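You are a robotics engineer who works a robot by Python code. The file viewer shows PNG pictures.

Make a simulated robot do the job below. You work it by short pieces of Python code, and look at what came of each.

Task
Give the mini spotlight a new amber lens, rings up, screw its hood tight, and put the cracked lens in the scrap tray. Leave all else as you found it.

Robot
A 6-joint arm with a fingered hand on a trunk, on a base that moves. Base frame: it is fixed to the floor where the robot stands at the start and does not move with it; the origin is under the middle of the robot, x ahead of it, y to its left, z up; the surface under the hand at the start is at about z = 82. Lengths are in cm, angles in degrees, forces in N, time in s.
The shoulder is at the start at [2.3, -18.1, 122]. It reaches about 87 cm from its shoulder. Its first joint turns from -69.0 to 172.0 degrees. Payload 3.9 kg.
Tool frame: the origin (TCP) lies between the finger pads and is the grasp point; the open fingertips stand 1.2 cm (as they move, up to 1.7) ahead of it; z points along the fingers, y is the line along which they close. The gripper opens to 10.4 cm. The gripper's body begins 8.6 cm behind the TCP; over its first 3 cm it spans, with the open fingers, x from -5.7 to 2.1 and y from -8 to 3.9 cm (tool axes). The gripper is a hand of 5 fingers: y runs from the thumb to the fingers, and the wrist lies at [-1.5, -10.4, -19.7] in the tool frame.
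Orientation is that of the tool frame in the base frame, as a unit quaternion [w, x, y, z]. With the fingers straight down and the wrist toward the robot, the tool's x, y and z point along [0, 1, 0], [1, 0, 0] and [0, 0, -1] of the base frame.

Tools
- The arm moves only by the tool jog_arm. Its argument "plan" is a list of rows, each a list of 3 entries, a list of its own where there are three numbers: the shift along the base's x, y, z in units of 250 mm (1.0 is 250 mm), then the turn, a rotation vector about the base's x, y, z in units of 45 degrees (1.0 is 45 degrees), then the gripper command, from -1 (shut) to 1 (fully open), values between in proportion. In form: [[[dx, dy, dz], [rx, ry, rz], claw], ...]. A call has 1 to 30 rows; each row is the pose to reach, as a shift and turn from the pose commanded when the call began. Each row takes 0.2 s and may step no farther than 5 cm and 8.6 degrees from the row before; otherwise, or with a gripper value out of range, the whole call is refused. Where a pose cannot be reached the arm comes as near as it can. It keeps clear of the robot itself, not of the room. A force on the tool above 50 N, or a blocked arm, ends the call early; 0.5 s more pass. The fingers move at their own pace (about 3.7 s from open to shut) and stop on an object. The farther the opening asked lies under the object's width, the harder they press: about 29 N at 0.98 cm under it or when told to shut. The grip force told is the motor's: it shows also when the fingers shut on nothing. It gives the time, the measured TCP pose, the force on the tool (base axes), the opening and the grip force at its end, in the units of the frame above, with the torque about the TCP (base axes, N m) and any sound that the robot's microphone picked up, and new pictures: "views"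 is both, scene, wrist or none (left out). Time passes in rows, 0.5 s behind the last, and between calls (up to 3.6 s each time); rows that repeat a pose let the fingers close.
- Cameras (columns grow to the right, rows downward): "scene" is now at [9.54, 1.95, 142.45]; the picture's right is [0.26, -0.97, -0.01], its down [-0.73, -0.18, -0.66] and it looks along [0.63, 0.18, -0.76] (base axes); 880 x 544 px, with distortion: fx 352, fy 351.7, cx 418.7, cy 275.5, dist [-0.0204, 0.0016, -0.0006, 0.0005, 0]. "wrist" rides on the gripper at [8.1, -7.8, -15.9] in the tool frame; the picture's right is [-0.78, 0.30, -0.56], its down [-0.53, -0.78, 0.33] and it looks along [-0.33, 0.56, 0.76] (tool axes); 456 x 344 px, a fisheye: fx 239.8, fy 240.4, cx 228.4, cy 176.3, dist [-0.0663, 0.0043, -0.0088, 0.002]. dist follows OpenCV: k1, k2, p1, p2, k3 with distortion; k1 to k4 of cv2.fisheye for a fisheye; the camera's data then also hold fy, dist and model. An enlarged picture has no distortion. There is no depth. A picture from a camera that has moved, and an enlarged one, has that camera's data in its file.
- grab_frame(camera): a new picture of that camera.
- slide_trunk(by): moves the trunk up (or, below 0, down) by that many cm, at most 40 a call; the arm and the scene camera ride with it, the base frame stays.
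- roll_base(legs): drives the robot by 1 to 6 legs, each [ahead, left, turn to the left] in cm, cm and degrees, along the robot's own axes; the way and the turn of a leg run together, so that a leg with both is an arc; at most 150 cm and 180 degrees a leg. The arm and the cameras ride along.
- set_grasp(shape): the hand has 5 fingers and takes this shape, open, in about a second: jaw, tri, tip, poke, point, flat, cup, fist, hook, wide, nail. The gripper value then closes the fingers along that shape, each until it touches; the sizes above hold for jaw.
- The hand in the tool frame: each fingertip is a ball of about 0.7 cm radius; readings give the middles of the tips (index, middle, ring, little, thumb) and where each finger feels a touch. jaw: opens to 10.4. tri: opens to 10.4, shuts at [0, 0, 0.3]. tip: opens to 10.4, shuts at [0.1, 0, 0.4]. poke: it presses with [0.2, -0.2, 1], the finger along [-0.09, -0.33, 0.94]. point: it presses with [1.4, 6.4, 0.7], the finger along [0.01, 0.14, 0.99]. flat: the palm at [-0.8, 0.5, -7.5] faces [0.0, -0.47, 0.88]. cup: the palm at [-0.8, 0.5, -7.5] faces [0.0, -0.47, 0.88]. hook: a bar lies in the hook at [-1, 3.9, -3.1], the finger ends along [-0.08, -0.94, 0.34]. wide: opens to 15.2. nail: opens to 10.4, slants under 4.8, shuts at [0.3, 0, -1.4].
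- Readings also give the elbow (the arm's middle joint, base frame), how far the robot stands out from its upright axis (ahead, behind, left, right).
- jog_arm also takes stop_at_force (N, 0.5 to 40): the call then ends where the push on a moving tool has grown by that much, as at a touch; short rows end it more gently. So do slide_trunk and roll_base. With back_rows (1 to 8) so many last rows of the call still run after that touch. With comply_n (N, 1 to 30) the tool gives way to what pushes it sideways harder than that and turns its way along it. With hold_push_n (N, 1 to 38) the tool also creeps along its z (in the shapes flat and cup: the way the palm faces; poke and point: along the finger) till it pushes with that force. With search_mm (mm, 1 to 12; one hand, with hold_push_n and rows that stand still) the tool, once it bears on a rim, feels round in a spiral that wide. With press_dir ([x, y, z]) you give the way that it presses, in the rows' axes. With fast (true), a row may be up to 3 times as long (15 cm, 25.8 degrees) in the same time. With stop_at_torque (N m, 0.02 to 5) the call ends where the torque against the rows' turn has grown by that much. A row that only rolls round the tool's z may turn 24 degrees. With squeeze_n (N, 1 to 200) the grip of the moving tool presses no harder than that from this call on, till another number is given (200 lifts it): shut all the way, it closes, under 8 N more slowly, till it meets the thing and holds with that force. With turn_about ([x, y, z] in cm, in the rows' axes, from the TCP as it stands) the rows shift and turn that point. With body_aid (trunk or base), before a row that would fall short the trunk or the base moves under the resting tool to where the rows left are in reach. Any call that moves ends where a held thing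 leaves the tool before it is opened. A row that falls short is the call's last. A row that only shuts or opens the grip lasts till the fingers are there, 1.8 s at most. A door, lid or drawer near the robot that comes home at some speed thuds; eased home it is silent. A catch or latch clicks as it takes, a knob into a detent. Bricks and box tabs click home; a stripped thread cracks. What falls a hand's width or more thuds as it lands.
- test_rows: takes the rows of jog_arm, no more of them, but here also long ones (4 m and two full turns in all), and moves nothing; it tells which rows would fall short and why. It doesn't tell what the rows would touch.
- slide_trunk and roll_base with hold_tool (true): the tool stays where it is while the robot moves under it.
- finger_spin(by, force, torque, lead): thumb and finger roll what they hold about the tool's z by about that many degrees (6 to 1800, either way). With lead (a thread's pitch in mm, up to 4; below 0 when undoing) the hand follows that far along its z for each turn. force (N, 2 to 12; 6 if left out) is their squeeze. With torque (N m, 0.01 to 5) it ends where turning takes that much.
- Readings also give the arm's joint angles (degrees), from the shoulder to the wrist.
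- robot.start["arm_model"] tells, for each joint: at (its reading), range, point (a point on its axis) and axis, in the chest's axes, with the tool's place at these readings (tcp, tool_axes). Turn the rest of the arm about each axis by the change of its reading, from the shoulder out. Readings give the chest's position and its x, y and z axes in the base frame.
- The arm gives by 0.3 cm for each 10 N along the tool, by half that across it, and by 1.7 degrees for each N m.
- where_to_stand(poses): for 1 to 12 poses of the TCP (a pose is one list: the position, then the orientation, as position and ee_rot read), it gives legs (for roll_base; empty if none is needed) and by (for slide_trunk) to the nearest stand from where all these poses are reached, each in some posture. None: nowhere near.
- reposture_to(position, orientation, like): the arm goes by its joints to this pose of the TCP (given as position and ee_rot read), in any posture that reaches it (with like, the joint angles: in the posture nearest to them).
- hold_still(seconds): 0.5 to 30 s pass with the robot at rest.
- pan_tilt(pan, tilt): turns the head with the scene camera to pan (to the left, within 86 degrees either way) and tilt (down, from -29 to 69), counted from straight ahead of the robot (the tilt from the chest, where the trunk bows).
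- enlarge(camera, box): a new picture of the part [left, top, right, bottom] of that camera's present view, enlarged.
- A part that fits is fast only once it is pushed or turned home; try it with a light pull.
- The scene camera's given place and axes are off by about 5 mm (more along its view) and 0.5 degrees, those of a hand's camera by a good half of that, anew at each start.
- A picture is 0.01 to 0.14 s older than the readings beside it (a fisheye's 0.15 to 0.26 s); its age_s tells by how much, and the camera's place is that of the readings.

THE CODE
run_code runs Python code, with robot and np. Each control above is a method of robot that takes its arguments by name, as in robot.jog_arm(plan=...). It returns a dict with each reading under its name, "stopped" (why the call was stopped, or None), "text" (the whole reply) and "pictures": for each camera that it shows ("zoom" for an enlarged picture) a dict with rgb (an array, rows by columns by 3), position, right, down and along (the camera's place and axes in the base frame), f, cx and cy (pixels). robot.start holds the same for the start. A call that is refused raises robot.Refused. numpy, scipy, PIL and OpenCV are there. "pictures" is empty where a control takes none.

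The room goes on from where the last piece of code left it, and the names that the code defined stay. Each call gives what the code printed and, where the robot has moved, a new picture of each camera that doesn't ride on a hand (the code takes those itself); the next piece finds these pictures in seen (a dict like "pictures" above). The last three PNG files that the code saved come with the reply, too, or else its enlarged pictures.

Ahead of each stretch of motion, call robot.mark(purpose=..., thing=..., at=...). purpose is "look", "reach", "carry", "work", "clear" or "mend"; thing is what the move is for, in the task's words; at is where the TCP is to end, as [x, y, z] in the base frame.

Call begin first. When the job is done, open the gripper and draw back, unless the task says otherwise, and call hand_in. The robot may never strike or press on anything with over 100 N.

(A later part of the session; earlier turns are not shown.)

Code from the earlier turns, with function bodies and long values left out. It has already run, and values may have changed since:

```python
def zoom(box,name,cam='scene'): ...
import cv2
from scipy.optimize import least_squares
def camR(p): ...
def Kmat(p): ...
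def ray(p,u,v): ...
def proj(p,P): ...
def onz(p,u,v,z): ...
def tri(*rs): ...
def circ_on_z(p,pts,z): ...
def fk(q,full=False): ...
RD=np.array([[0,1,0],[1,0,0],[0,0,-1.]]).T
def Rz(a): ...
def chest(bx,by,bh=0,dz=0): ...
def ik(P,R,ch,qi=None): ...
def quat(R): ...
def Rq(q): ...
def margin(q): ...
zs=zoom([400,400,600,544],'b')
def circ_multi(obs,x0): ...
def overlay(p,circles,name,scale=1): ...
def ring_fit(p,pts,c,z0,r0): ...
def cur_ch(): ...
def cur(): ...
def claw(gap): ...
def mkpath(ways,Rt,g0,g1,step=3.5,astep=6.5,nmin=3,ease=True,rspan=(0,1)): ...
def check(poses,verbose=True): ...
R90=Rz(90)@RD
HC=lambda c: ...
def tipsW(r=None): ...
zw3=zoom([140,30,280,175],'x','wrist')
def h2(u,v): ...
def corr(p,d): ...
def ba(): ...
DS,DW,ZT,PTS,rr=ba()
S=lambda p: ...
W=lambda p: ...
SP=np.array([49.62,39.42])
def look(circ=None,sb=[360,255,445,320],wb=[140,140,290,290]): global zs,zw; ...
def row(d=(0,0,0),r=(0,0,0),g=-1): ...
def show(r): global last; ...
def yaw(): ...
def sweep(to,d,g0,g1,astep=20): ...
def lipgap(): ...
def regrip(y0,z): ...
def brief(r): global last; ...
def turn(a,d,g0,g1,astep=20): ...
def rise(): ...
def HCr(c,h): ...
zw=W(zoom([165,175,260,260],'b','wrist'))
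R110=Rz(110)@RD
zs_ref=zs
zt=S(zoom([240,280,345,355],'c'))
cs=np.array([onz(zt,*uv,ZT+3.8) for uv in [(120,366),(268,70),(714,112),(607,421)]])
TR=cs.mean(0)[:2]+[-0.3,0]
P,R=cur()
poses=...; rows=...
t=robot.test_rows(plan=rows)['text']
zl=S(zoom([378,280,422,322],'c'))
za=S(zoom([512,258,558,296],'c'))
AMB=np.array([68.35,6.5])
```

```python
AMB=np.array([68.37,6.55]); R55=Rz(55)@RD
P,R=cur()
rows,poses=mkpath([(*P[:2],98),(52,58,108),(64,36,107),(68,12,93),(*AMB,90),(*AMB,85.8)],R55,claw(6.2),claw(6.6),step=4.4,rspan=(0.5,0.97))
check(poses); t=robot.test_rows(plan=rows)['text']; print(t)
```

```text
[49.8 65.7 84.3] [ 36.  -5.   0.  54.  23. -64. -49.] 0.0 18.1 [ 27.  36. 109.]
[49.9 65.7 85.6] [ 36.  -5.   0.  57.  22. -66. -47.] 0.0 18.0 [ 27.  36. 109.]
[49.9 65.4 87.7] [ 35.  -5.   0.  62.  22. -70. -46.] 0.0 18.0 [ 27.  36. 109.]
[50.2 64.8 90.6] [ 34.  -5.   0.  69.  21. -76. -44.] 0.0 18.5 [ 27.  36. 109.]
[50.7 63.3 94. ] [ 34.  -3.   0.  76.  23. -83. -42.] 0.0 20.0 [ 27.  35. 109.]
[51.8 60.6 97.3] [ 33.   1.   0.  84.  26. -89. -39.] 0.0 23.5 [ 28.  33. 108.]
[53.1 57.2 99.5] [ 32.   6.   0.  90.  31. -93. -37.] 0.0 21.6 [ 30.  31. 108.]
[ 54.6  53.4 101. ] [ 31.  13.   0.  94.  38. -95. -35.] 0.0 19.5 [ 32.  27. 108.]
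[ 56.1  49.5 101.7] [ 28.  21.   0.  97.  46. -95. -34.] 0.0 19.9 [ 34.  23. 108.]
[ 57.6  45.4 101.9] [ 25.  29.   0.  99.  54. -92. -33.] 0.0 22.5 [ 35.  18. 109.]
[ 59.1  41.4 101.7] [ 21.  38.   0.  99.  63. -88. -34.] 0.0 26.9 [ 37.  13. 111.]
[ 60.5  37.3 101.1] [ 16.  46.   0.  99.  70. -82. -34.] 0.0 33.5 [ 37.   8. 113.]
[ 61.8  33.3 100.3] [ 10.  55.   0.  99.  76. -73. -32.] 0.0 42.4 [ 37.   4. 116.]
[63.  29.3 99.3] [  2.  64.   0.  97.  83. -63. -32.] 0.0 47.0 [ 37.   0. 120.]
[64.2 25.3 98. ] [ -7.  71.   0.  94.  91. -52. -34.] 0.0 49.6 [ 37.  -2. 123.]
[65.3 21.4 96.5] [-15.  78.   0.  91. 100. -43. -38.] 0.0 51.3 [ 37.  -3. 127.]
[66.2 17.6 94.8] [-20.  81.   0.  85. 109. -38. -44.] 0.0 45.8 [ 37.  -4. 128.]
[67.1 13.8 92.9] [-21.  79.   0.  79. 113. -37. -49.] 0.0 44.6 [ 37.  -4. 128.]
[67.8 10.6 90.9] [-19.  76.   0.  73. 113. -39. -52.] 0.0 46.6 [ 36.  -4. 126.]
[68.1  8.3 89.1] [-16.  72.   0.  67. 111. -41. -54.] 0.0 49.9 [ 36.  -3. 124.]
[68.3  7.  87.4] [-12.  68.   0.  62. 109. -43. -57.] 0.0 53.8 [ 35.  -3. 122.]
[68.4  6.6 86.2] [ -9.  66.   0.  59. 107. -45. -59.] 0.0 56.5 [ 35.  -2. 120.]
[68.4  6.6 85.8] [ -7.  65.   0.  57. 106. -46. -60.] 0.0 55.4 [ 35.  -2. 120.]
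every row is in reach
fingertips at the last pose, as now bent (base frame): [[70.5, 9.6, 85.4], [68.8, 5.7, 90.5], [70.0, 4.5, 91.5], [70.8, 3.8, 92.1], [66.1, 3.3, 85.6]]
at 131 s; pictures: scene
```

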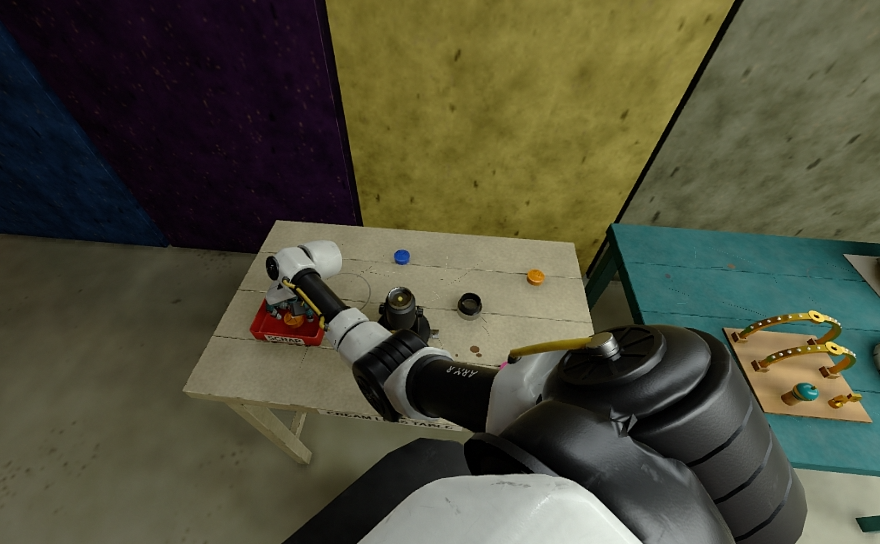

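```python
robot.mark(purpose='reach',thing='new amber lens',at=[68.4,6.55,83.6])
brief(robot.jog_arm(plan=rows))
look([(*AMB,ZT+1.55,2.2),(*AMB,ZT,2.2)],sb=[495,235,580,305])
```

```text
136.5 [68.32, 6.55, 85.75] yaw 55.3 F [-0.2, 0.4, 0.8] T [-0.02, -0.03, 0.0] gap 6.59 0.0 None {}
tips [[70.62, 9.79, 85.38], [66.01, 3.16, 85.51]]
at 136 s; pictures: scene, a.png, b.png
```

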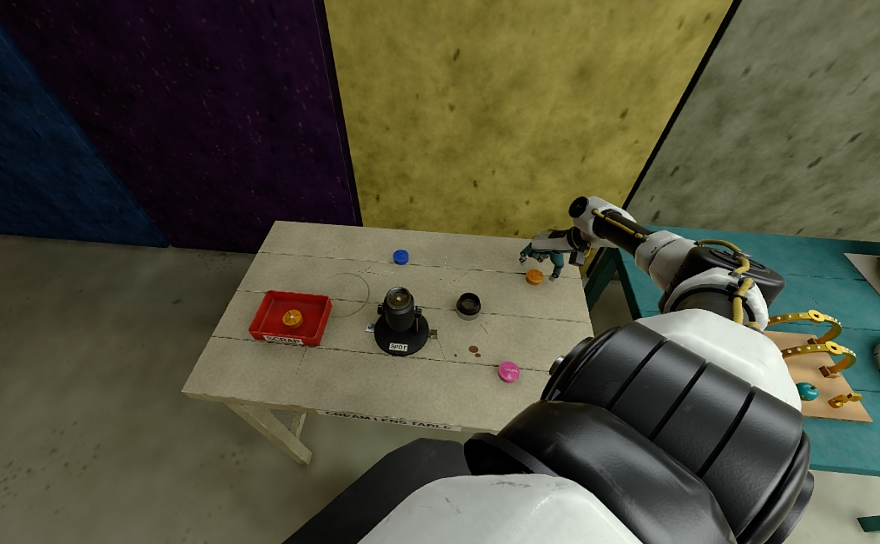

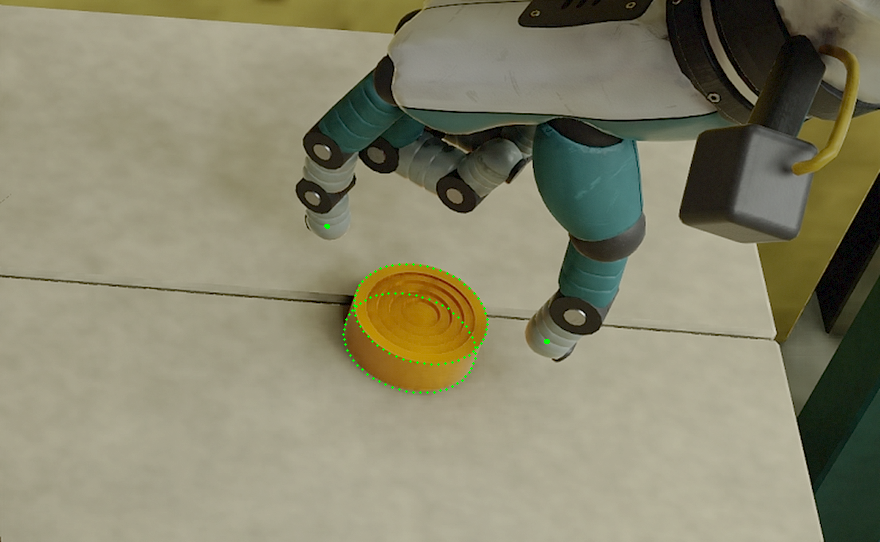

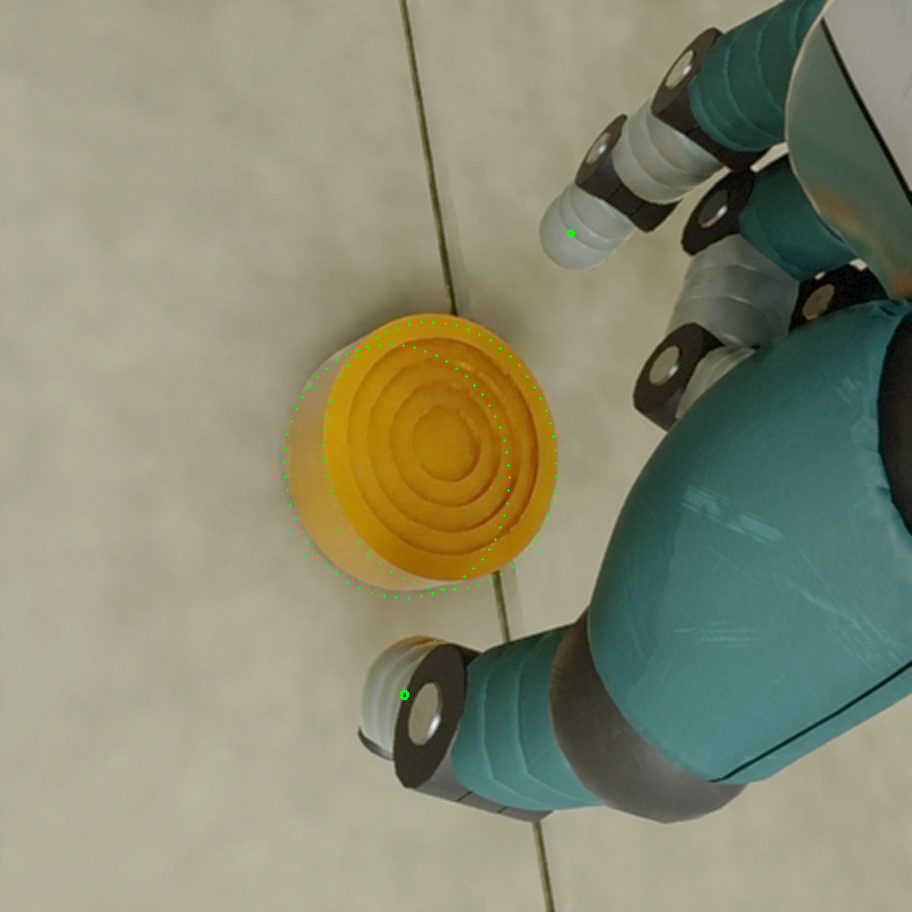

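```python
d=np.array([0.05,0.08,-2.08])
brief(robot.jog_arm(plan=[row(d*s,g=claw(g)) for s,g in ((.25,6.4),(.6,6.1),(.88,5.8),(1,5.6))]+[row(d)],squeeze_n=9)); print(last['fingertips'])
look([(*AMB,ZT+1.55,2.2),(*AMB,ZT,2.2)],sb=[495,235,580,305])
P,R=cur()
rows,poses=mkpath([(*P[:2],90),(68,13,94),(62,30,104),(49.6,39.45,105),(49.6,39.45,103),(49.6,39.45,98.8)],R110,-1,-1,step=3.2,rspan=(0.06,0.75))
check(poses); t=robot.test_rows(plan=rows)['text']; print(t)
```

```text
139.1 [68.37, 6.48, 83.76] yaw 55.3 F [0.1, 0.5, -0.3] T [0.0, -0.04, 0.01] gap 3.75 8.9 [[0.02, 2.12, 0.4], None, None, None, [-0.07, -2.14, 0.22]] {}
[[-0.07, 2.56, 0.38], [-0.87, -0.27, -5.25], [-2.57, -0.7, -6.02], [-3.61, -0.69, -6.65], [0.13, -2.74, 0.32]]
tips [[69.88, 8.55, 83.37], [66.7, 4.3, 83.46]]
[68.4  6.5 84.1] [ -4.  62.   0.  54. 102. -48. -61.] 0.0 52.2 [ 36.  -1. 118.]
[68.4  6.6 85.1] [ -7.  64.   0.  57. 104. -46. -59.] 0.0 55.4 [ 36.  -2. 119.]
[68.3  7.2 86.8] [-11.  67.   0.  62. 107. -44. -56.] 0.0 54.9 [ 36.  -3. 121.]
[68.   8.6 88.8] [-14.  71.   0.  67. 110. -44. -57.] 0.0 52.2 [ 36.  -3. 123.]
[67.4 10.7 90.9] [-16.  75.   0.  71. 113. -44. -57.] 0.0 49.6 [ 37.  -4. 125.]
[66.6 13.  92.7] [-18.  78.   0.  76. 116. -45. -58.] 0.0 47.9 [ 37.  -4. 127.]
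[65.7 15.5 94.3] [-19.  81.   0.  80. 117. -45. -58.] 0.0 47.3 [ 38.  -4. 128.]
[64.6 17.9 95.8] [-18.  82.   0.  85. 116. -47. -58.] 0.0 48.0 [ 38.  -4. 129.]
[63.4 20.4 97.2] [-15.  82.   0.  89. 113. -50. -57.] 0.0 50.6 [ 38.  -4. 129.]
[62.1 22.9 98.4] [-11.  79.   0.  92. 109. -54. -55.] 0.0 51.5 [ 38.  -3. 127.]
[60.6 25.4 99.5] [ -6.  76.   0.  96. 104. -61. -53.] 0.0 48.0 [ 38.  -3. 125.]
[ 59.1  27.8 100.5] [ -1.  71.   0.  99.  99. -68. -52.] 0.0 44.9 [ 38.  -2. 123.]
[ 57.5  30.3 101.4] [  4.  66.   0. 102.  95. -75. -51.] 0.0 40.1 [ 38.  -0. 121.]
[ 55.7  32.7 102.1] [  8.  60.   0. 104.  91. -82. -50.] 0.0 33.4 [ 38.   2. 118.]
[ 53.8  35.1 102.6] [  9.  56.   0. 109.  87. -84. -45.] 0.0 31.0 [ 37.   3. 116.]
[ 51.8  37.3 102.6] [ 11.  51.   0. 112.  82. -87. -41.] 0.0 28.0 [ 37.   5. 114.]
[ 50.2  38.9 101.7] [ 11.  45.   0. 114.  77. -89. -40.] 0.0 25.6 [ 35.   7. 112.]
[ 49.6  39.4 100.2] [ 10.  42.   0. 114.  74. -90. -41.] 0.0 25.2 [ 34.   8. 110.]
[49.6 39.4 99.1] [  9.  41.   0. 113.  73. -90. -42.] 0.0 25.4 [ 34.   8. 110.]
[49.6 39.4 98.8] [  9.  41.   0. 113.  72. -89. -43.] 0.0 25.5 [ 34.   8. 110.]
every row is in reach
fingertips at the last pose, as now bent (base frame): [[48.8, 41.9, 98.4], [50.5, 39.6, 104.1], [52.1, 39.7, 104.8], [53.2, 40.1, 105.5], [50.5, 36.9, 98.5]]
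at 139 s; pictures: scene, a.png, b.png
```

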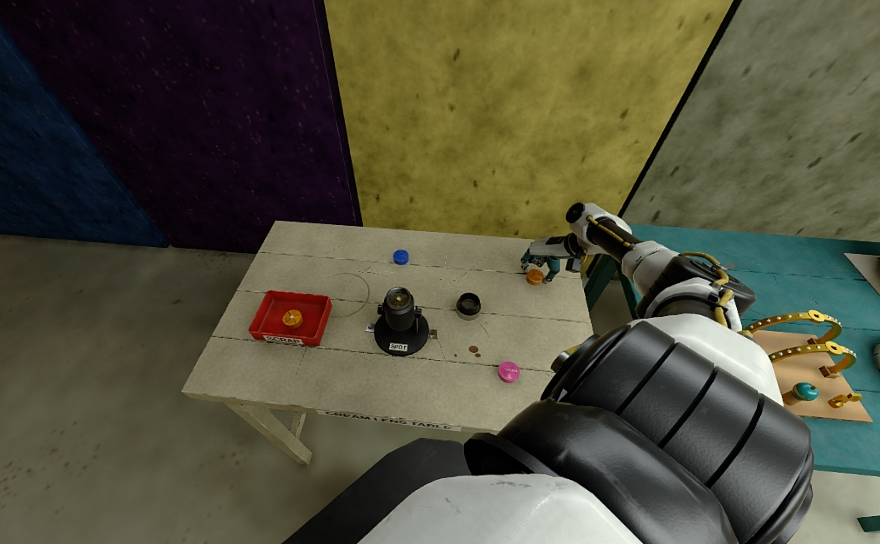

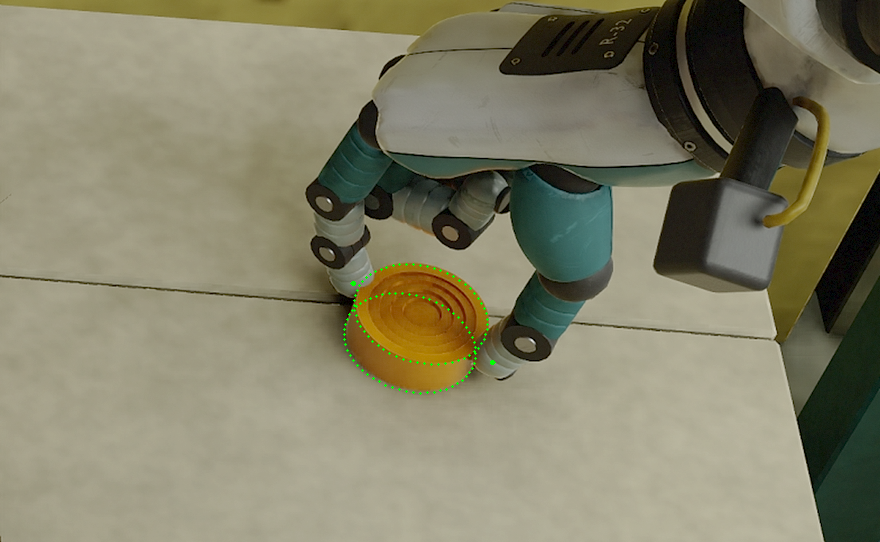

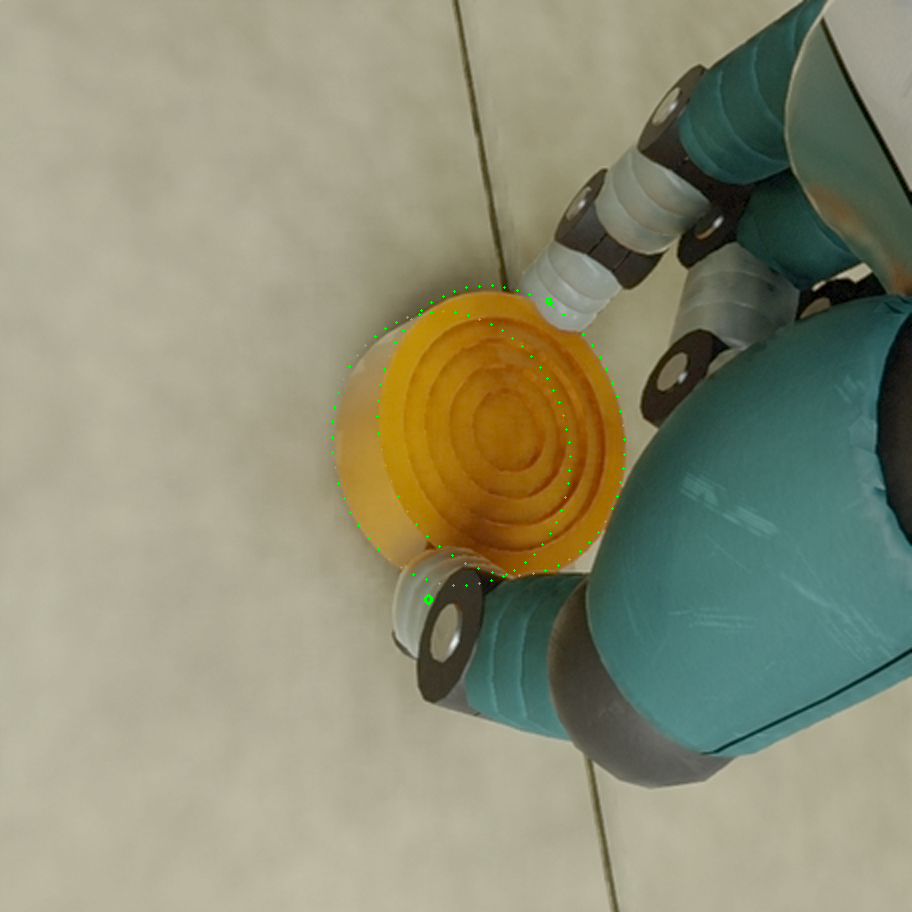

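```python
robot.mark(purpose='carry',thing='new amber lens',at=[49.6,39.45,97.15])
brief(robot.jog_arm(plan=rows))
LC=[(*SP,96.2,2.56)]
look(LC,sb=[365,262,435,320])
```

```text
144.3 [49.63, 39.33, 98.94] yaw 109.6 F [-0.6, -0.2, 0.2] T [0.0, 0.01, -0.03] gap 3.71 9.3 [[-0.03, 2.11, 0.36], None, None, None, [-0.05, -2.2, 0.26]] {}
tips [[48.84, 41.77, 98.55], [50.43, 36.7, 98.63]]
at 144 s; pictures: scene, a.png, b.png
```

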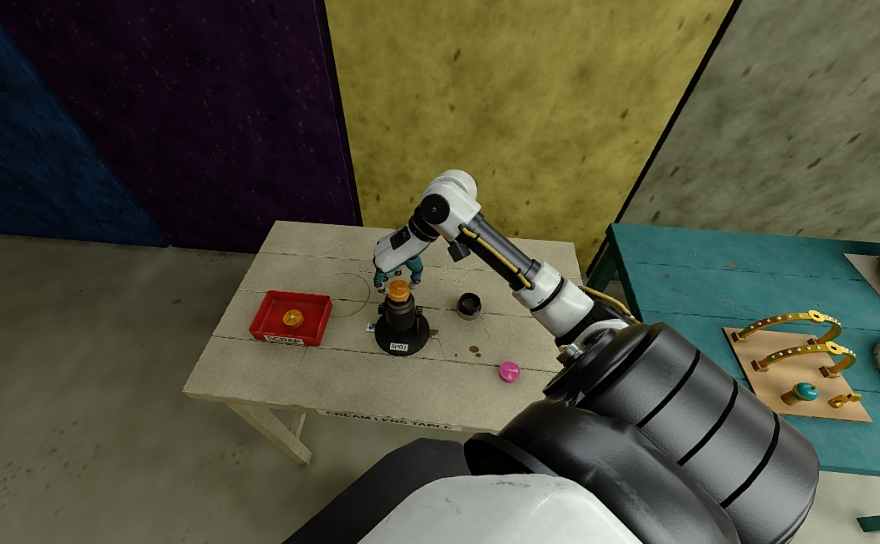

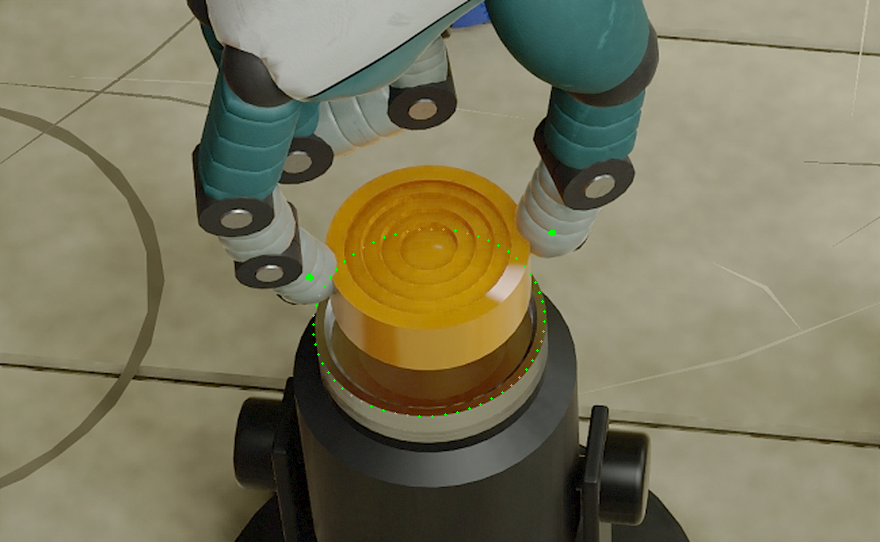

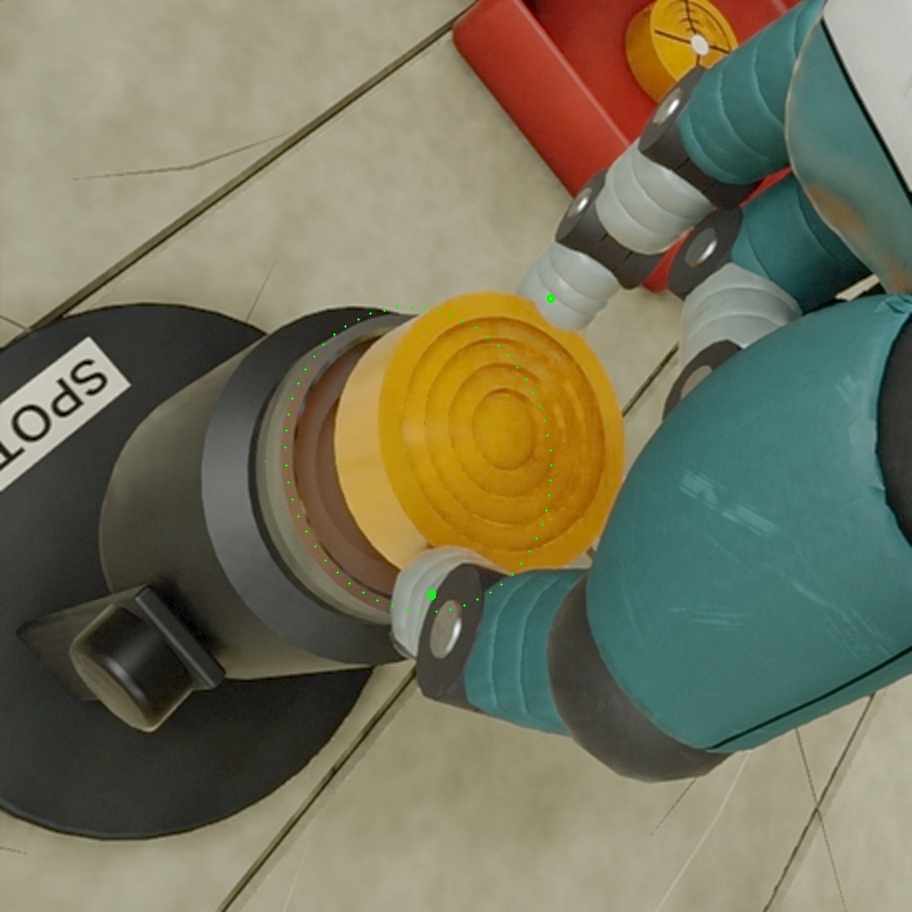

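```python
def edgefit(p,c,z,r,angs,w=0.22,free_r=False,chan=None,it=2):
    im=cv2.GaussianBlur((255*(p['rgb']/255.)**0.6).astype(np.float32),(0,0),0.8); c=np.array(c,float)
    for k in range(it):
        pts=[]
        for a in np.radians(angs):
            rr=np.linspace(r-w,r+w,45); Pp=np.c_[c[0]+rr*np.cos(a),c[1]+rr*np.sin(a),z+0*rr]
            uv=proj(p,Pp).astype(np.float32); v=cv2.remap(im,uv[None,:,0],uv[None,:,1],cv2.INTER_LINEAR)[0]
            g=np.linalg.norm(v[4:]-v[:-4],axis=1) if chan is None else (v[:-4]-v[4:])@np.array(chan,float)
            pts.append(Pp[2+np.argmax(g),:2])
        pts=np.array(pts)
        f=lambda x:np.linalg.norm(pts-x[:2],axis=1)-(x[2] if free_r else r)
        s=least_squares(f,[*c,r],loss='cauchy',f_scale=0.02); c=s.x[:2]; w*=0.7
        if free_r: r=s.x[2]
    return c,r,float(np.median(np.abs(s.fun)))
def tri_rel(items):
    rs=[]
    for p,c,z,off in items:
        o=np.array(p['position'])-np.r_[off,0]; X=np.r_[c-off,z]; d=X-o; rs.append((o,d/np.linalg.norm(d)))
    return tri(*rs)
A=np.arange(0,360,6)
# barrel shoulder as the reference ring
print('ref barrel',ring_fit(zl,[(250,290),(262,345),(330,415),(440,440),(550,410),(620,345),(640,275)],np.array([49.63,39.37]),94.5,3.2))
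bs=circ_on_z(zs,[(295,360),(305,412),(355,465),(435,487),(515,464),(566,410),(577,360)],94.2); bw=circ_on_z(zw,[h2(*a) for a in [(203,450),(225,372),(280,326),(370,308),(215,545),(265,620),(360,665)]],94.2)
print(bs,bw)
ls=edgefit(zs,SP,98.85,2.2,A); lw=edgefit(zw,circ_on_z(zw,[h2(*a) for a in [(379,420),(485,292),(624,440),(520,573),(410,322),(420,530)]],98.85)[0][:2],98.85,2.2,A)
print(ls,lw)
```

```text
ref barrel (array([94.36,  3.19]), np.float64(0.032))
(array([49.78, 39.36,  3.18]), np.float64(0.043)) (array([49.65, 39.37,  3.2 ]), np.float64(0.089))
(array([49.68, 39.31]), 2.2, 0.016340033388142272) (array([49.66, 39.29]), 2.2, 0.02797694513045057)
at 144 s; pictures: none, as the robot has not moved
```

```python
brief(robot.jog_arm(plan=[row((-.02,0.02,-h)) for h in (0.3,0.65,0.95,1.15,1.3,1.45,1.6,1.72,1.84,1.96,2.08,2.2)],stop_at_force=2.5))
look([(*SP,97.2,2.2),(*SP,96.2,2.56)],sb=[365,265,435,320])
print(edgefit(zs,SP,97.2,2.2,A),edgefit(zs_ref,SP,97.2,2.2,A))
```

```text
146.8 [49.48, 39.57, 97.09] yaw 109.6 F [-0.1, -0.1, 1.1] T [-0.01, 0.02, -0.04] gap 3.82 8.9 [[-0.01, 2.17, 0.39], None, None, None, [-0.09, -2.18, 0.29]] {'stopped': "stopped in row 10: the force on the tool changed by as much as was asked; the commanded pose now lies on the row's line, as far along as the tool got"}
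  !! stopped in row 10: the force on the tool changed by as much as was asked; the commanded pose now lies on the row's line, as far along as the tool got
tips [[48.69, 42.01, 96.7], [50.28, 36.94, 96.78]]
(array([49.59, 39.43]), 2.2, 0.010223762331593944) (array([49.65, 39.36]), 2.2, 0.01216478547993205)
at 147 s; pictures: scene, a.png, b.png
```

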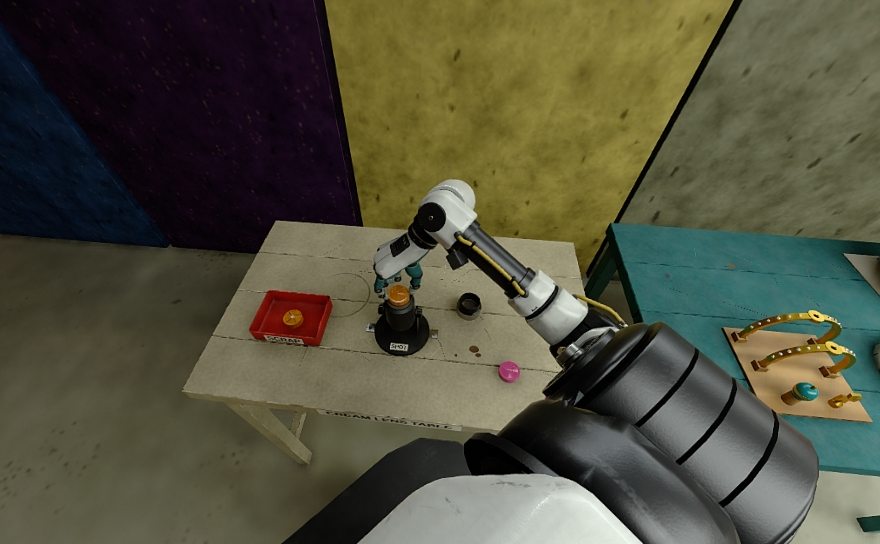

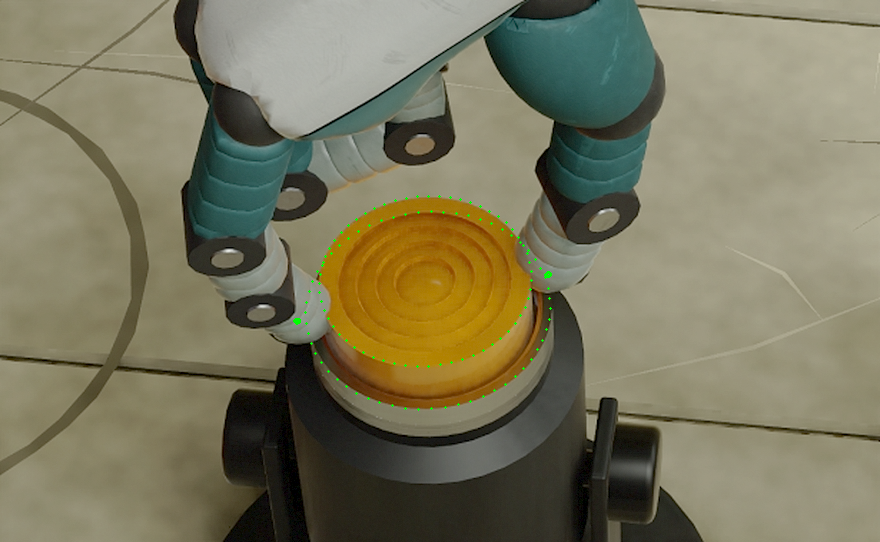

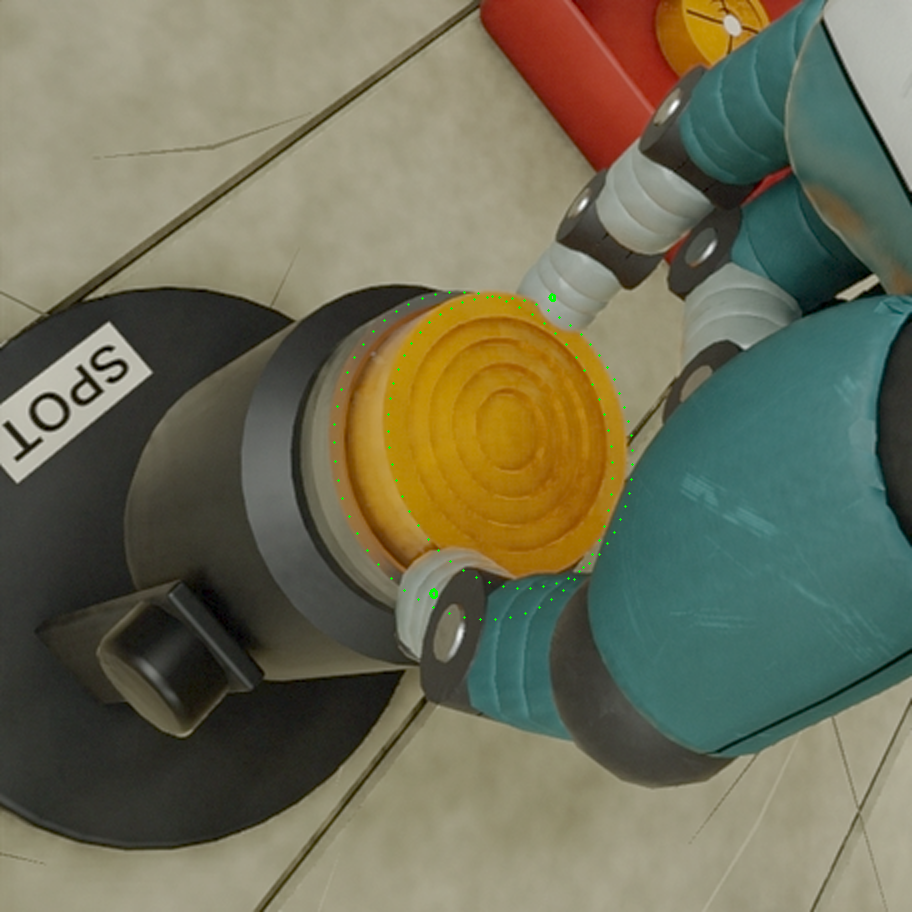

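```python
robot.mark(purpose='clear',thing='new amber lens',at=cur()[0].tolist())
brief(robot.jog_arm(plan=[row(g=claw(6.4))]))
P,R=cur()
HR=np.array([56.83,23.93])
robot.mark(purpose='reach',thing='hood',at=[56.83,23.93,85.9])
rows,poses=mkpath([(*P[:2],102),(*P[:2],106),(59,28,107),(57,24.2,96),(*HR,90),(*HR,85.9)],R90,claw(6.4),claw(7.0),step=3.2,rspan=(0.35,0.95))
check(poses); t=robot.test_rows(plan=rows)['text']; print(t)
if t.startswith('every'):
    brief(robot.jog_arm(plan=rows))
    look(HCr(HR,ZT-95.2),sb=[430,265,515,335])
    zl=S(zoom([378,278,422,320],'c')); overlay(zl,[(*SP,97.2,2.2)],'c'); print(edgefit(zl,SP,97.2,2.2,A))
```

```text
148.4 [49.54, 39.62, 97.08] yaw 109.6 F [0.9, 0.0, 0.1] T [0.03, -0.01, 0.01] gap 6.56 0.0 None {'mean force': [-0.32, 0.15, 0.52]}
[49.5 39.6 97.6] [  8.  39.   0. 112.  71. -89. -44.] 0.0 26.2 [ 33.   8. 109.]
[49.6 39.6 99. ] [  9.  41.   0. 114.  72. -89. -42.] 0.0 25.8 [ 34.   8. 110.]
[ 50.1  38.9 101.3] [ 10.  46.   0. 115.  77. -88. -40.] 0.0 26.6 [ 35.   7. 112.]
[ 51.5  36.9 103. ] [  9.  54.   0. 114.  84. -84. -40.] 0.0 29.9 [ 37.   4. 115.]
[ 53.1  34.4 103.2] [  6.  61.   0. 112.  90. -79. -44.] 0.0 32.4 [ 37.   1. 118.]
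[ 54.5  31.8 102.4] [  1.  68.   0. 109.  96. -71. -48.] 0.0 34.9 [ 38.  -1. 122.]
[ 55.6  29.5 100.7] [ -6.  74.   0. 107. 101. -63. -51.] 0.0 37.4 [ 38.  -3. 125.]
[56.3 27.6 98.6] [-12.  78.   0. 104. 104. -56. -54.] 0.0 39.9 [ 37.  -3. 126.]
[56.7 26.  96. ] [-15.  77.   0. 102. 104. -53. -55.] 0.0 42.3 [ 37.  -4. 126.]
[56.9 24.9 93.2] [-16.  73.   0.  99. 101. -51. -56.] 0.0 44.6 [ 36.  -4. 124.]
[56.9 24.2 90.3] [-16.  68.   0.  97.  96. -52. -55.] 0.0 47.0 [ 35.  -3. 121.]
[56.9 24.  87.9] [-15.  63.   0.  95.  92. -52. -55.] 0.0 49.3 [ 34.  -3. 119.]
[56.8 23.9 86.4] [-13.  59.   0.  93.  89. -53. -56.] 0.0 51.4 [ 33.  -2. 117.]
[56.8 23.9 85.9] [-13.  58.   0.  92.  89. -54. -57.] 0.0 52.2 [ 33.  -2. 116.]
every row is in reach
fingertips at the last pose, as now bent (base frame): [[56.9, 27.8, 85.5], [57.8, 23.5, 90.6], [59.4, 23.3, 91.6], [60.6, 23.1, 92.2], [56.9, 19.9, 85.6]]
151.6 [56.95, 23.98, 85.96] yaw 90.3 F [0.7, -0.4, 0.2] T [0.0, 0.01, 0.01] gap 7.19 0.1 None {}
tips [[56.87, 28.15, 85.6], [56.84, 19.65, 85.64]]
(array([49.57, 39.44]), 2.2, 0.008268617036709669)
at 152 s; pictures: scene, a.png, b.png, c.png
```

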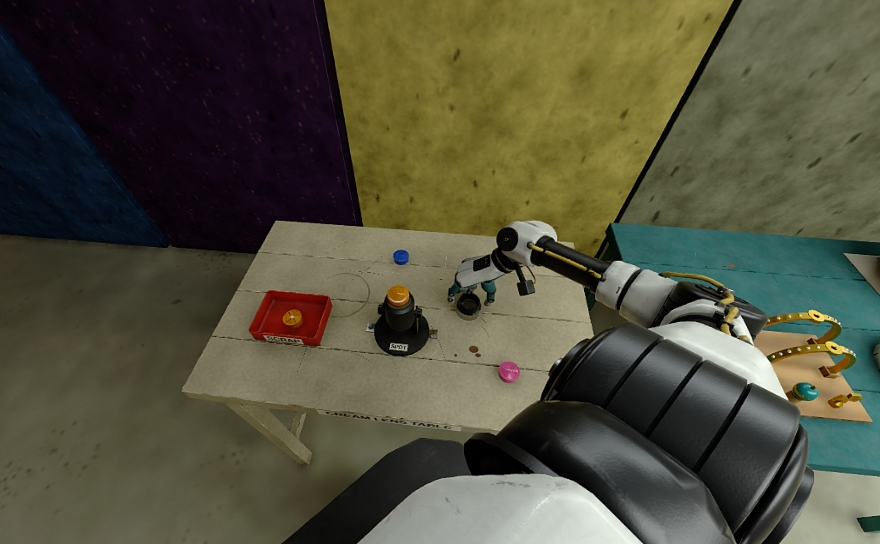

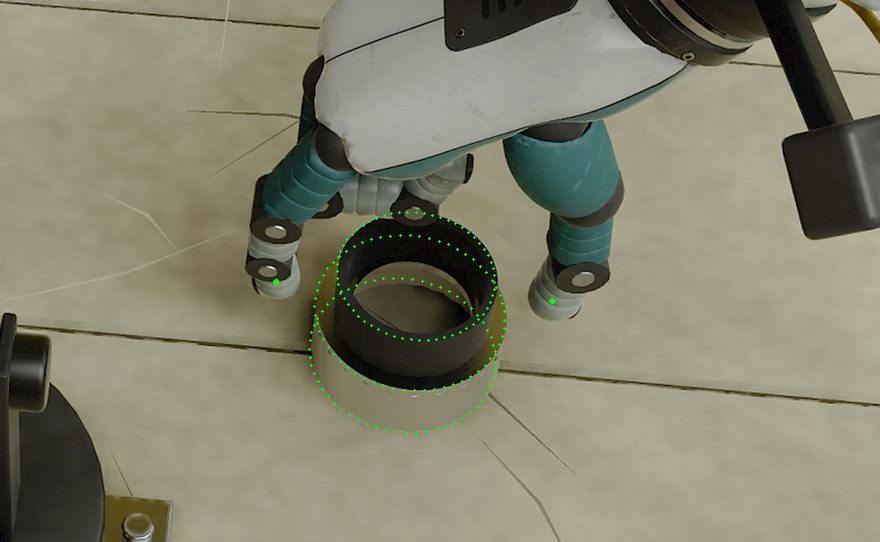

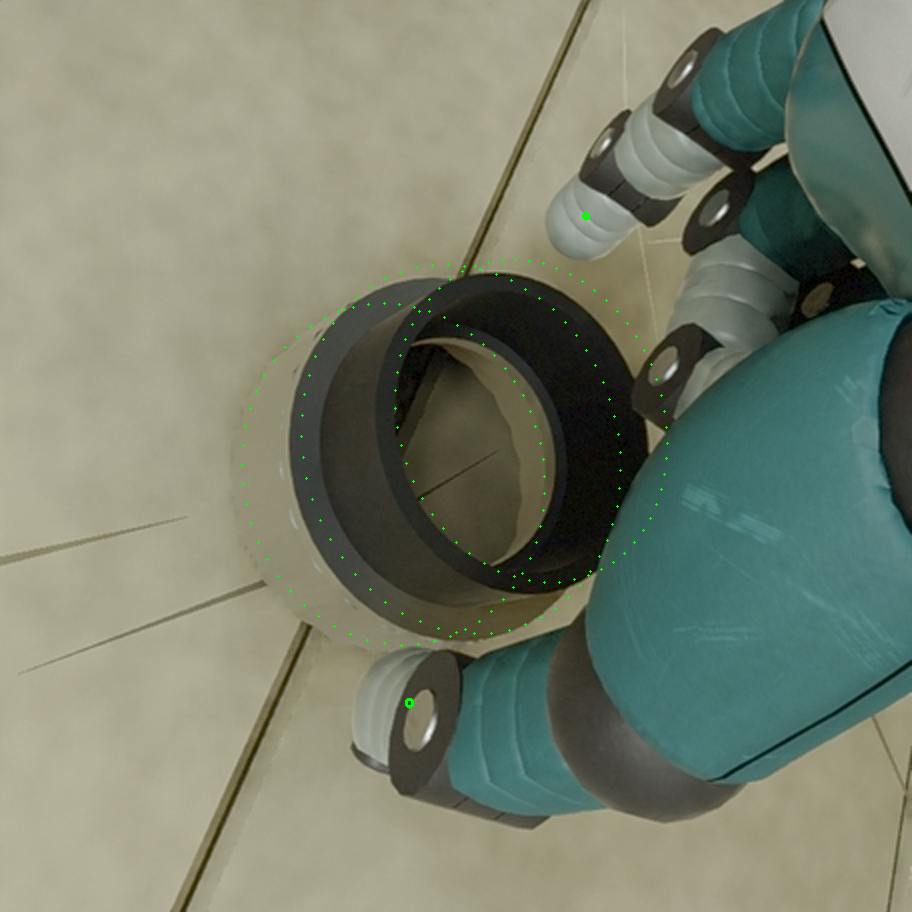

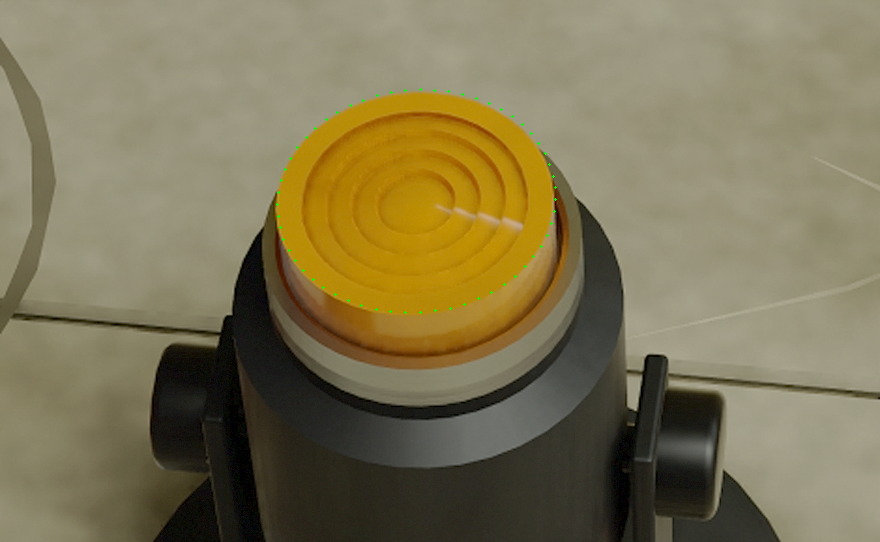

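```python
brief(robot.jog_arm(plan=[row()],squeeze_n=14))
P,R=cur(); R130=Rz(130)@RD
robot.mark(purpose='carry',thing='hood',at=[49.6,39.45,99.5])
rows,poses=mkpath([(*P[:2],92),(57,24.5,101),(58,28,110),(49.58,39.48,108),(49.58,39.48,105),(49.58,39.48,101.8)],R130,-1,-1,step=2.8,rspan=(0.05,0.95))
check(poses); t=robot.test_rows(plan=rows)['text']; print(t)
if t.startswith('every') and 3.9<last['finger_gap']<4.7:
    brief(robot.jog_arm(plan=rows))
    look(HCr(SP,2.9)+[(*SP,94.36,3.19)],sb=[360,245,445,320])
```

```text
153.8 [56.95, 23.99, 85.99] yaw 90.3 F [0.0, 0.5, -0.1] T [-0.03, 0.03, 0.01] gap 4.2 14.0 [[-0.1, 2.34, 0.39], None, None, None, [-0.02, -2.49, 0.3]] {'mean force': [0.01, 0.02, 0.16]}
[57.  24.  86.4] [-13.  59.   0.  92.  90. -54. -57.] 0.0 52.0 [ 33.  -2. 117.]
[57.  24.  87.5] [-14.  62.   0.  94.  92. -53. -55.] 0.0 50.2 [ 34.  -3. 118.]
[57.  24.1 89.5] [-15.  66.   0.  96.  96. -53. -56.] 0.0 48.4 [ 35.  -3. 120.]
[57.  24.3 92.1] [-16.  71.   0.  97. 101. -53. -58.] 0.0 46.5 [ 36.  -4. 123.]
[56.9 24.8 94.8] [-16.  76.   0.  99. 106. -54. -60.] 0.0 44.9 [ 37.  -4. 125.]
[56.8 25.5 97.4] [-14.  79.   0. 100. 110. -56. -61.] 0.0 43.5 [ 38.  -4. 127.]
[56.5 26.6 99.9] [-11.  80.   0. 102. 110. -60. -61.] 0.0 42.0 [ 38.  -3. 128.]
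[ 55.9  28.  102.2] [ -5.  78.   0. 104. 108. -66. -59.] 0.0 40.2 [ 38.  -3. 127.]
[ 55.2  29.8 104.1] [  2.  73.   0. 106. 104. -75. -56.] 0.0 38.4 [ 38.  -2. 124.]
[ 54.1  31.9 105.5] [  9.  66.   0. 107. 100. -83. -54.] 0.0 31.6 [ 39.   1. 121.]
[ 52.9  34.2 106.2] [ 14.  59.   0. 109.  95. -91. -52.] 0.0 23.6 [ 39.   4. 118.]
[ 51.5  36.6 106.1] [ 18.  51.   0. 110.  90. -98. -51.] 0.0 16.5 [ 38.   7. 115.]
[ 50.2  38.5 105. ] [  20.   44.    0.  110.   86. -104.  -52.] 0.0 11.1 [ 38.  10. 113.]
[ 49.7  39.4 103.3] [  20.   40.    0.  108.   82. -106.  -55.] 0.0 8.8 [ 37.  12. 111.]
[ 49.6  39.5 102.2] [  19.   39.    0.  108.   81. -106.  -57.] 0.0 9.1 [ 36.  12. 111.]
[ 49.6  39.5 101.8] [  19.   38.    0.  108.   80. -106.  -57.] 0.0 9.3 [ 36.  12. 110.]
every row is in reach
fingertips at the last pose, as now bent (base frame): [[47.8, 41.5, 101.3], [50.4, 39.6, 107.1], [51.8, 40.4, 107.9], [52.7, 41.1, 108.5], [51.5, 37.0, 101.4]]
157.4 [49.54, 39.44, 101.75] yaw 129.6 F [-0.3, -0.5, 0.6] T [0.01, 0.02, 0.03] gap 4.16 13.8 [[-0.08, 2.31, 0.45], None, None, None, [-0.02, -2.51, 0.32]] {}
tips [[47.89, 41.55, 101.3], [51.53, 37.31, 101.41]]
at 157 s; pictures: scene, a.png, b.png
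```

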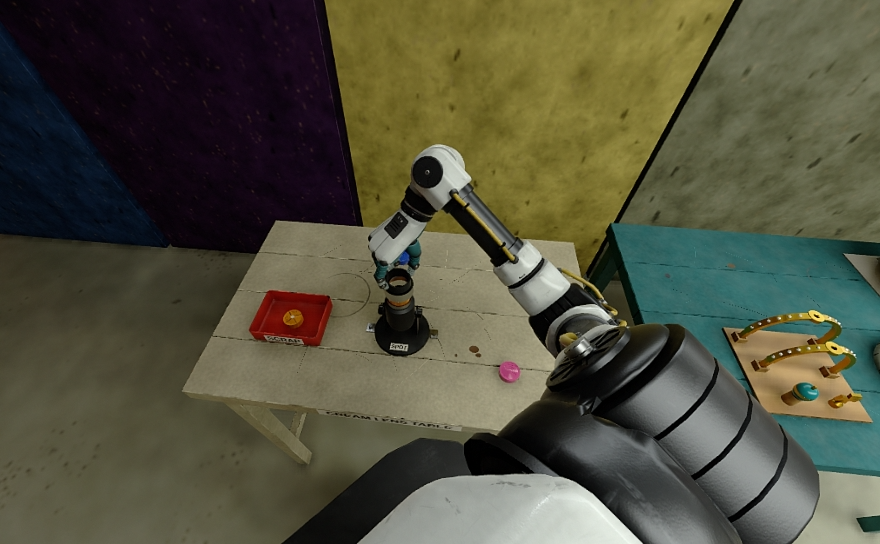

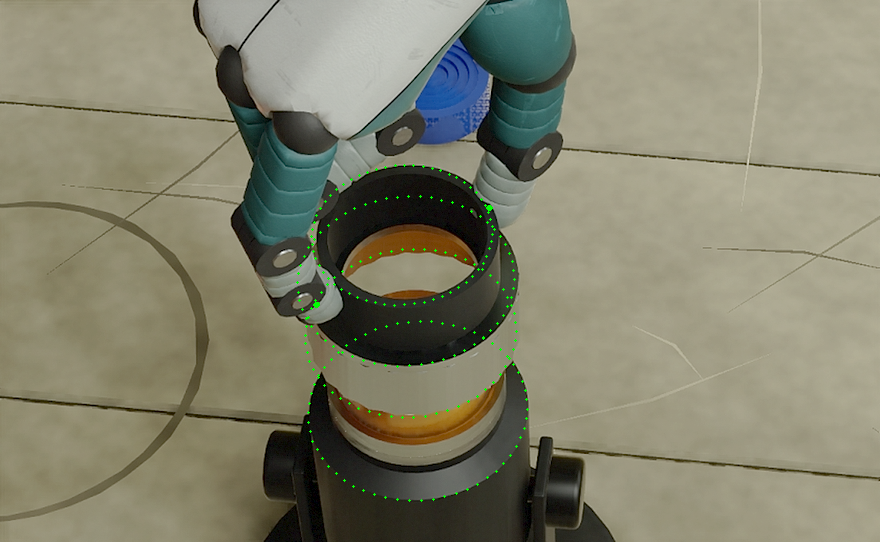

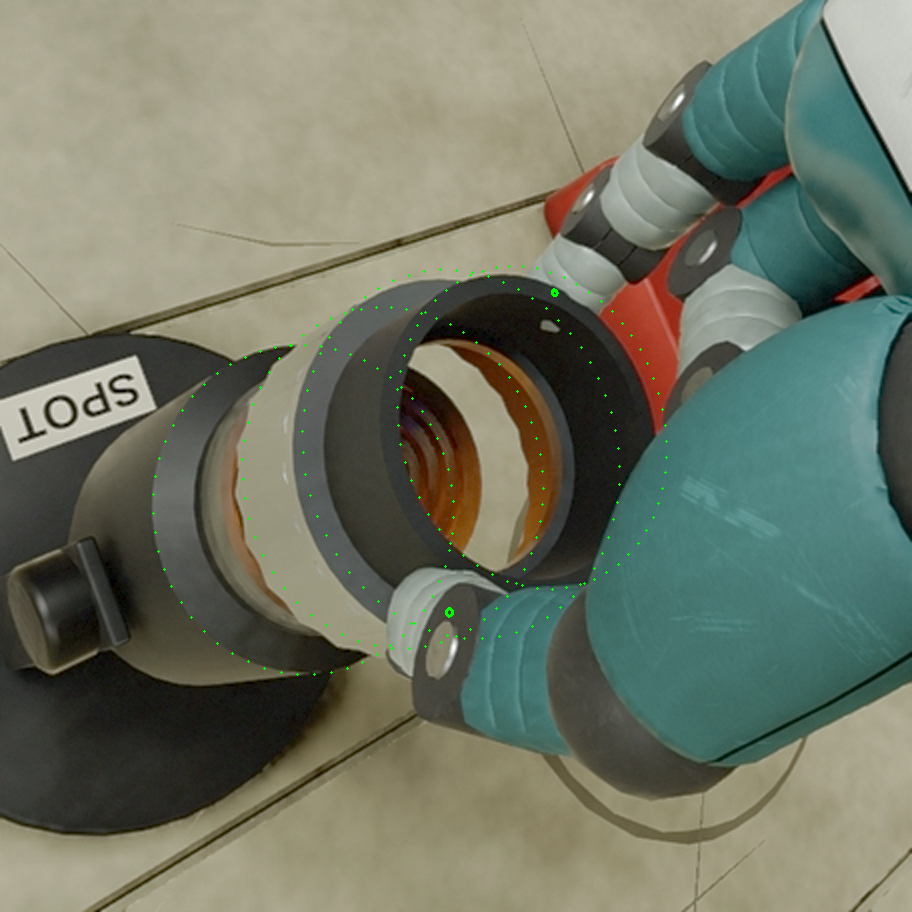

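```python
bs=circ_on_z(zs,[(310,405),(320,447),(365,487),(420,500),(475,487),(518,447),(528,405)],94.36)[0]
bw=circ_on_z(zw,[h2(*a) for a in [(153,500),(172,420),(215,372),(280,346),(165,570),(215,642),(310,674)]],94.36)[0]
print(bs,bw)
bs2=edgefit(zs,bs[:2],94.36,3.19,np.arange(80,290,5)); bw2=edgefit(zw,bw[:2],94.36,3.19,np.arange(165,355,5)); print(bs2,bw2)
for z,r,ps,pw in [(102.4,2.41,[(316,240),(410,166),(499,235),(405,306),(345,185),(473,186),(345,289),(473,285)],[(381,420),(412,320),(500,273),(600,316),(653,420),(430,540),(530,588)]),
                  (100.45,2.95,[(325,330),(365,357),(410,366),(470,350),(510,315),(519,275),(505,235)],[(294,440),(322,340),(385,288),(440,279),(315,535),(385,620)])]:
    cs=circ_on_z(zs,ps,z)[0]; cw=circ_on_z(zw,[h2(*a) for a in pw],z)[0]; print(cs,cw)
    cs=edgefit(zs,cs[:2],z,r,A if r<2.5 else np.arange(140,310,5),w=.12)[0]; cw=edgefit(zw,cw[:2],z,r,A if r<2.5 else np.arange(165,310,5),w=.12)[0]; print(cs,cw)
    print(tri_rel([(zs,cs,z,bs2[0]-SP),(zw,cw,z,bw2[0]-SP)]),SP)
```

```text
[49.64 39.34  3.18] [49.6  39.42  3.2 ]
(array([49.64, 39.4 ]), 3.19, 0.005963697063789963) (array([49.59, 39.41]), 3.19, 0.011488118810874859)
[49.58 39.26  2.44] [49.59 39.18  2.38]
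[49.54 39.24] [49.65 39.12]
(array([ 49.7 ,  39.3 , 102.16]), [0.0024662824416665846, 0.0024662824416792017]) [49.62 39.42]
[49.6  39.19  2.89] [49.64 39.19  2.89]
[49.64 39.3 ] [49.71 39.22]
(array([ 49.75,  39.35, 100.28]), [0.0048654235266830945, 0.004865423526706878]) [49.62 39.42]
at 157 s; pictures: none, as the robot has not moved
```

```python
brief(robot.jog_arm(plan=[row((-.12,0.07,-h)) for h in (0.3,0.7,1.1,1.4,1.6,1.75,1.9,2.02,2.14,2.26,2.38,2.5,2.62,2.74)],stop_at_force=3))
print(rise())
look(HCr(SP,0.6)+[(*SP,94.36,3.19)],sb=[365,255,435,320])
```

```text
160.3 [49.45, 39.57, 99.42] yaw 129.6 F [-0.9, 1.6, -0.4] T [-0.01, 0.03, -0.01] gap 4.16 14.3 [[-0.11, 2.34, 0.44], None, None, None, [-0.05, -2.49, 0.37]] {'stopped': "stopped in row 12: the force on the tool changed by as much as was asked; the commanded pose now lies on the row's line, as far along as the tool got"}
  !! stopped in row 12: the force on the tool changed by as much as was asked; the commanded pose now lies on the row's line, as far along as the tool got
0.52
tips [[47.8, 41.68, 98.97], [51.41, 37.18, 99.14]]
at 160 s; pictures: scene, a.png, b.png
```

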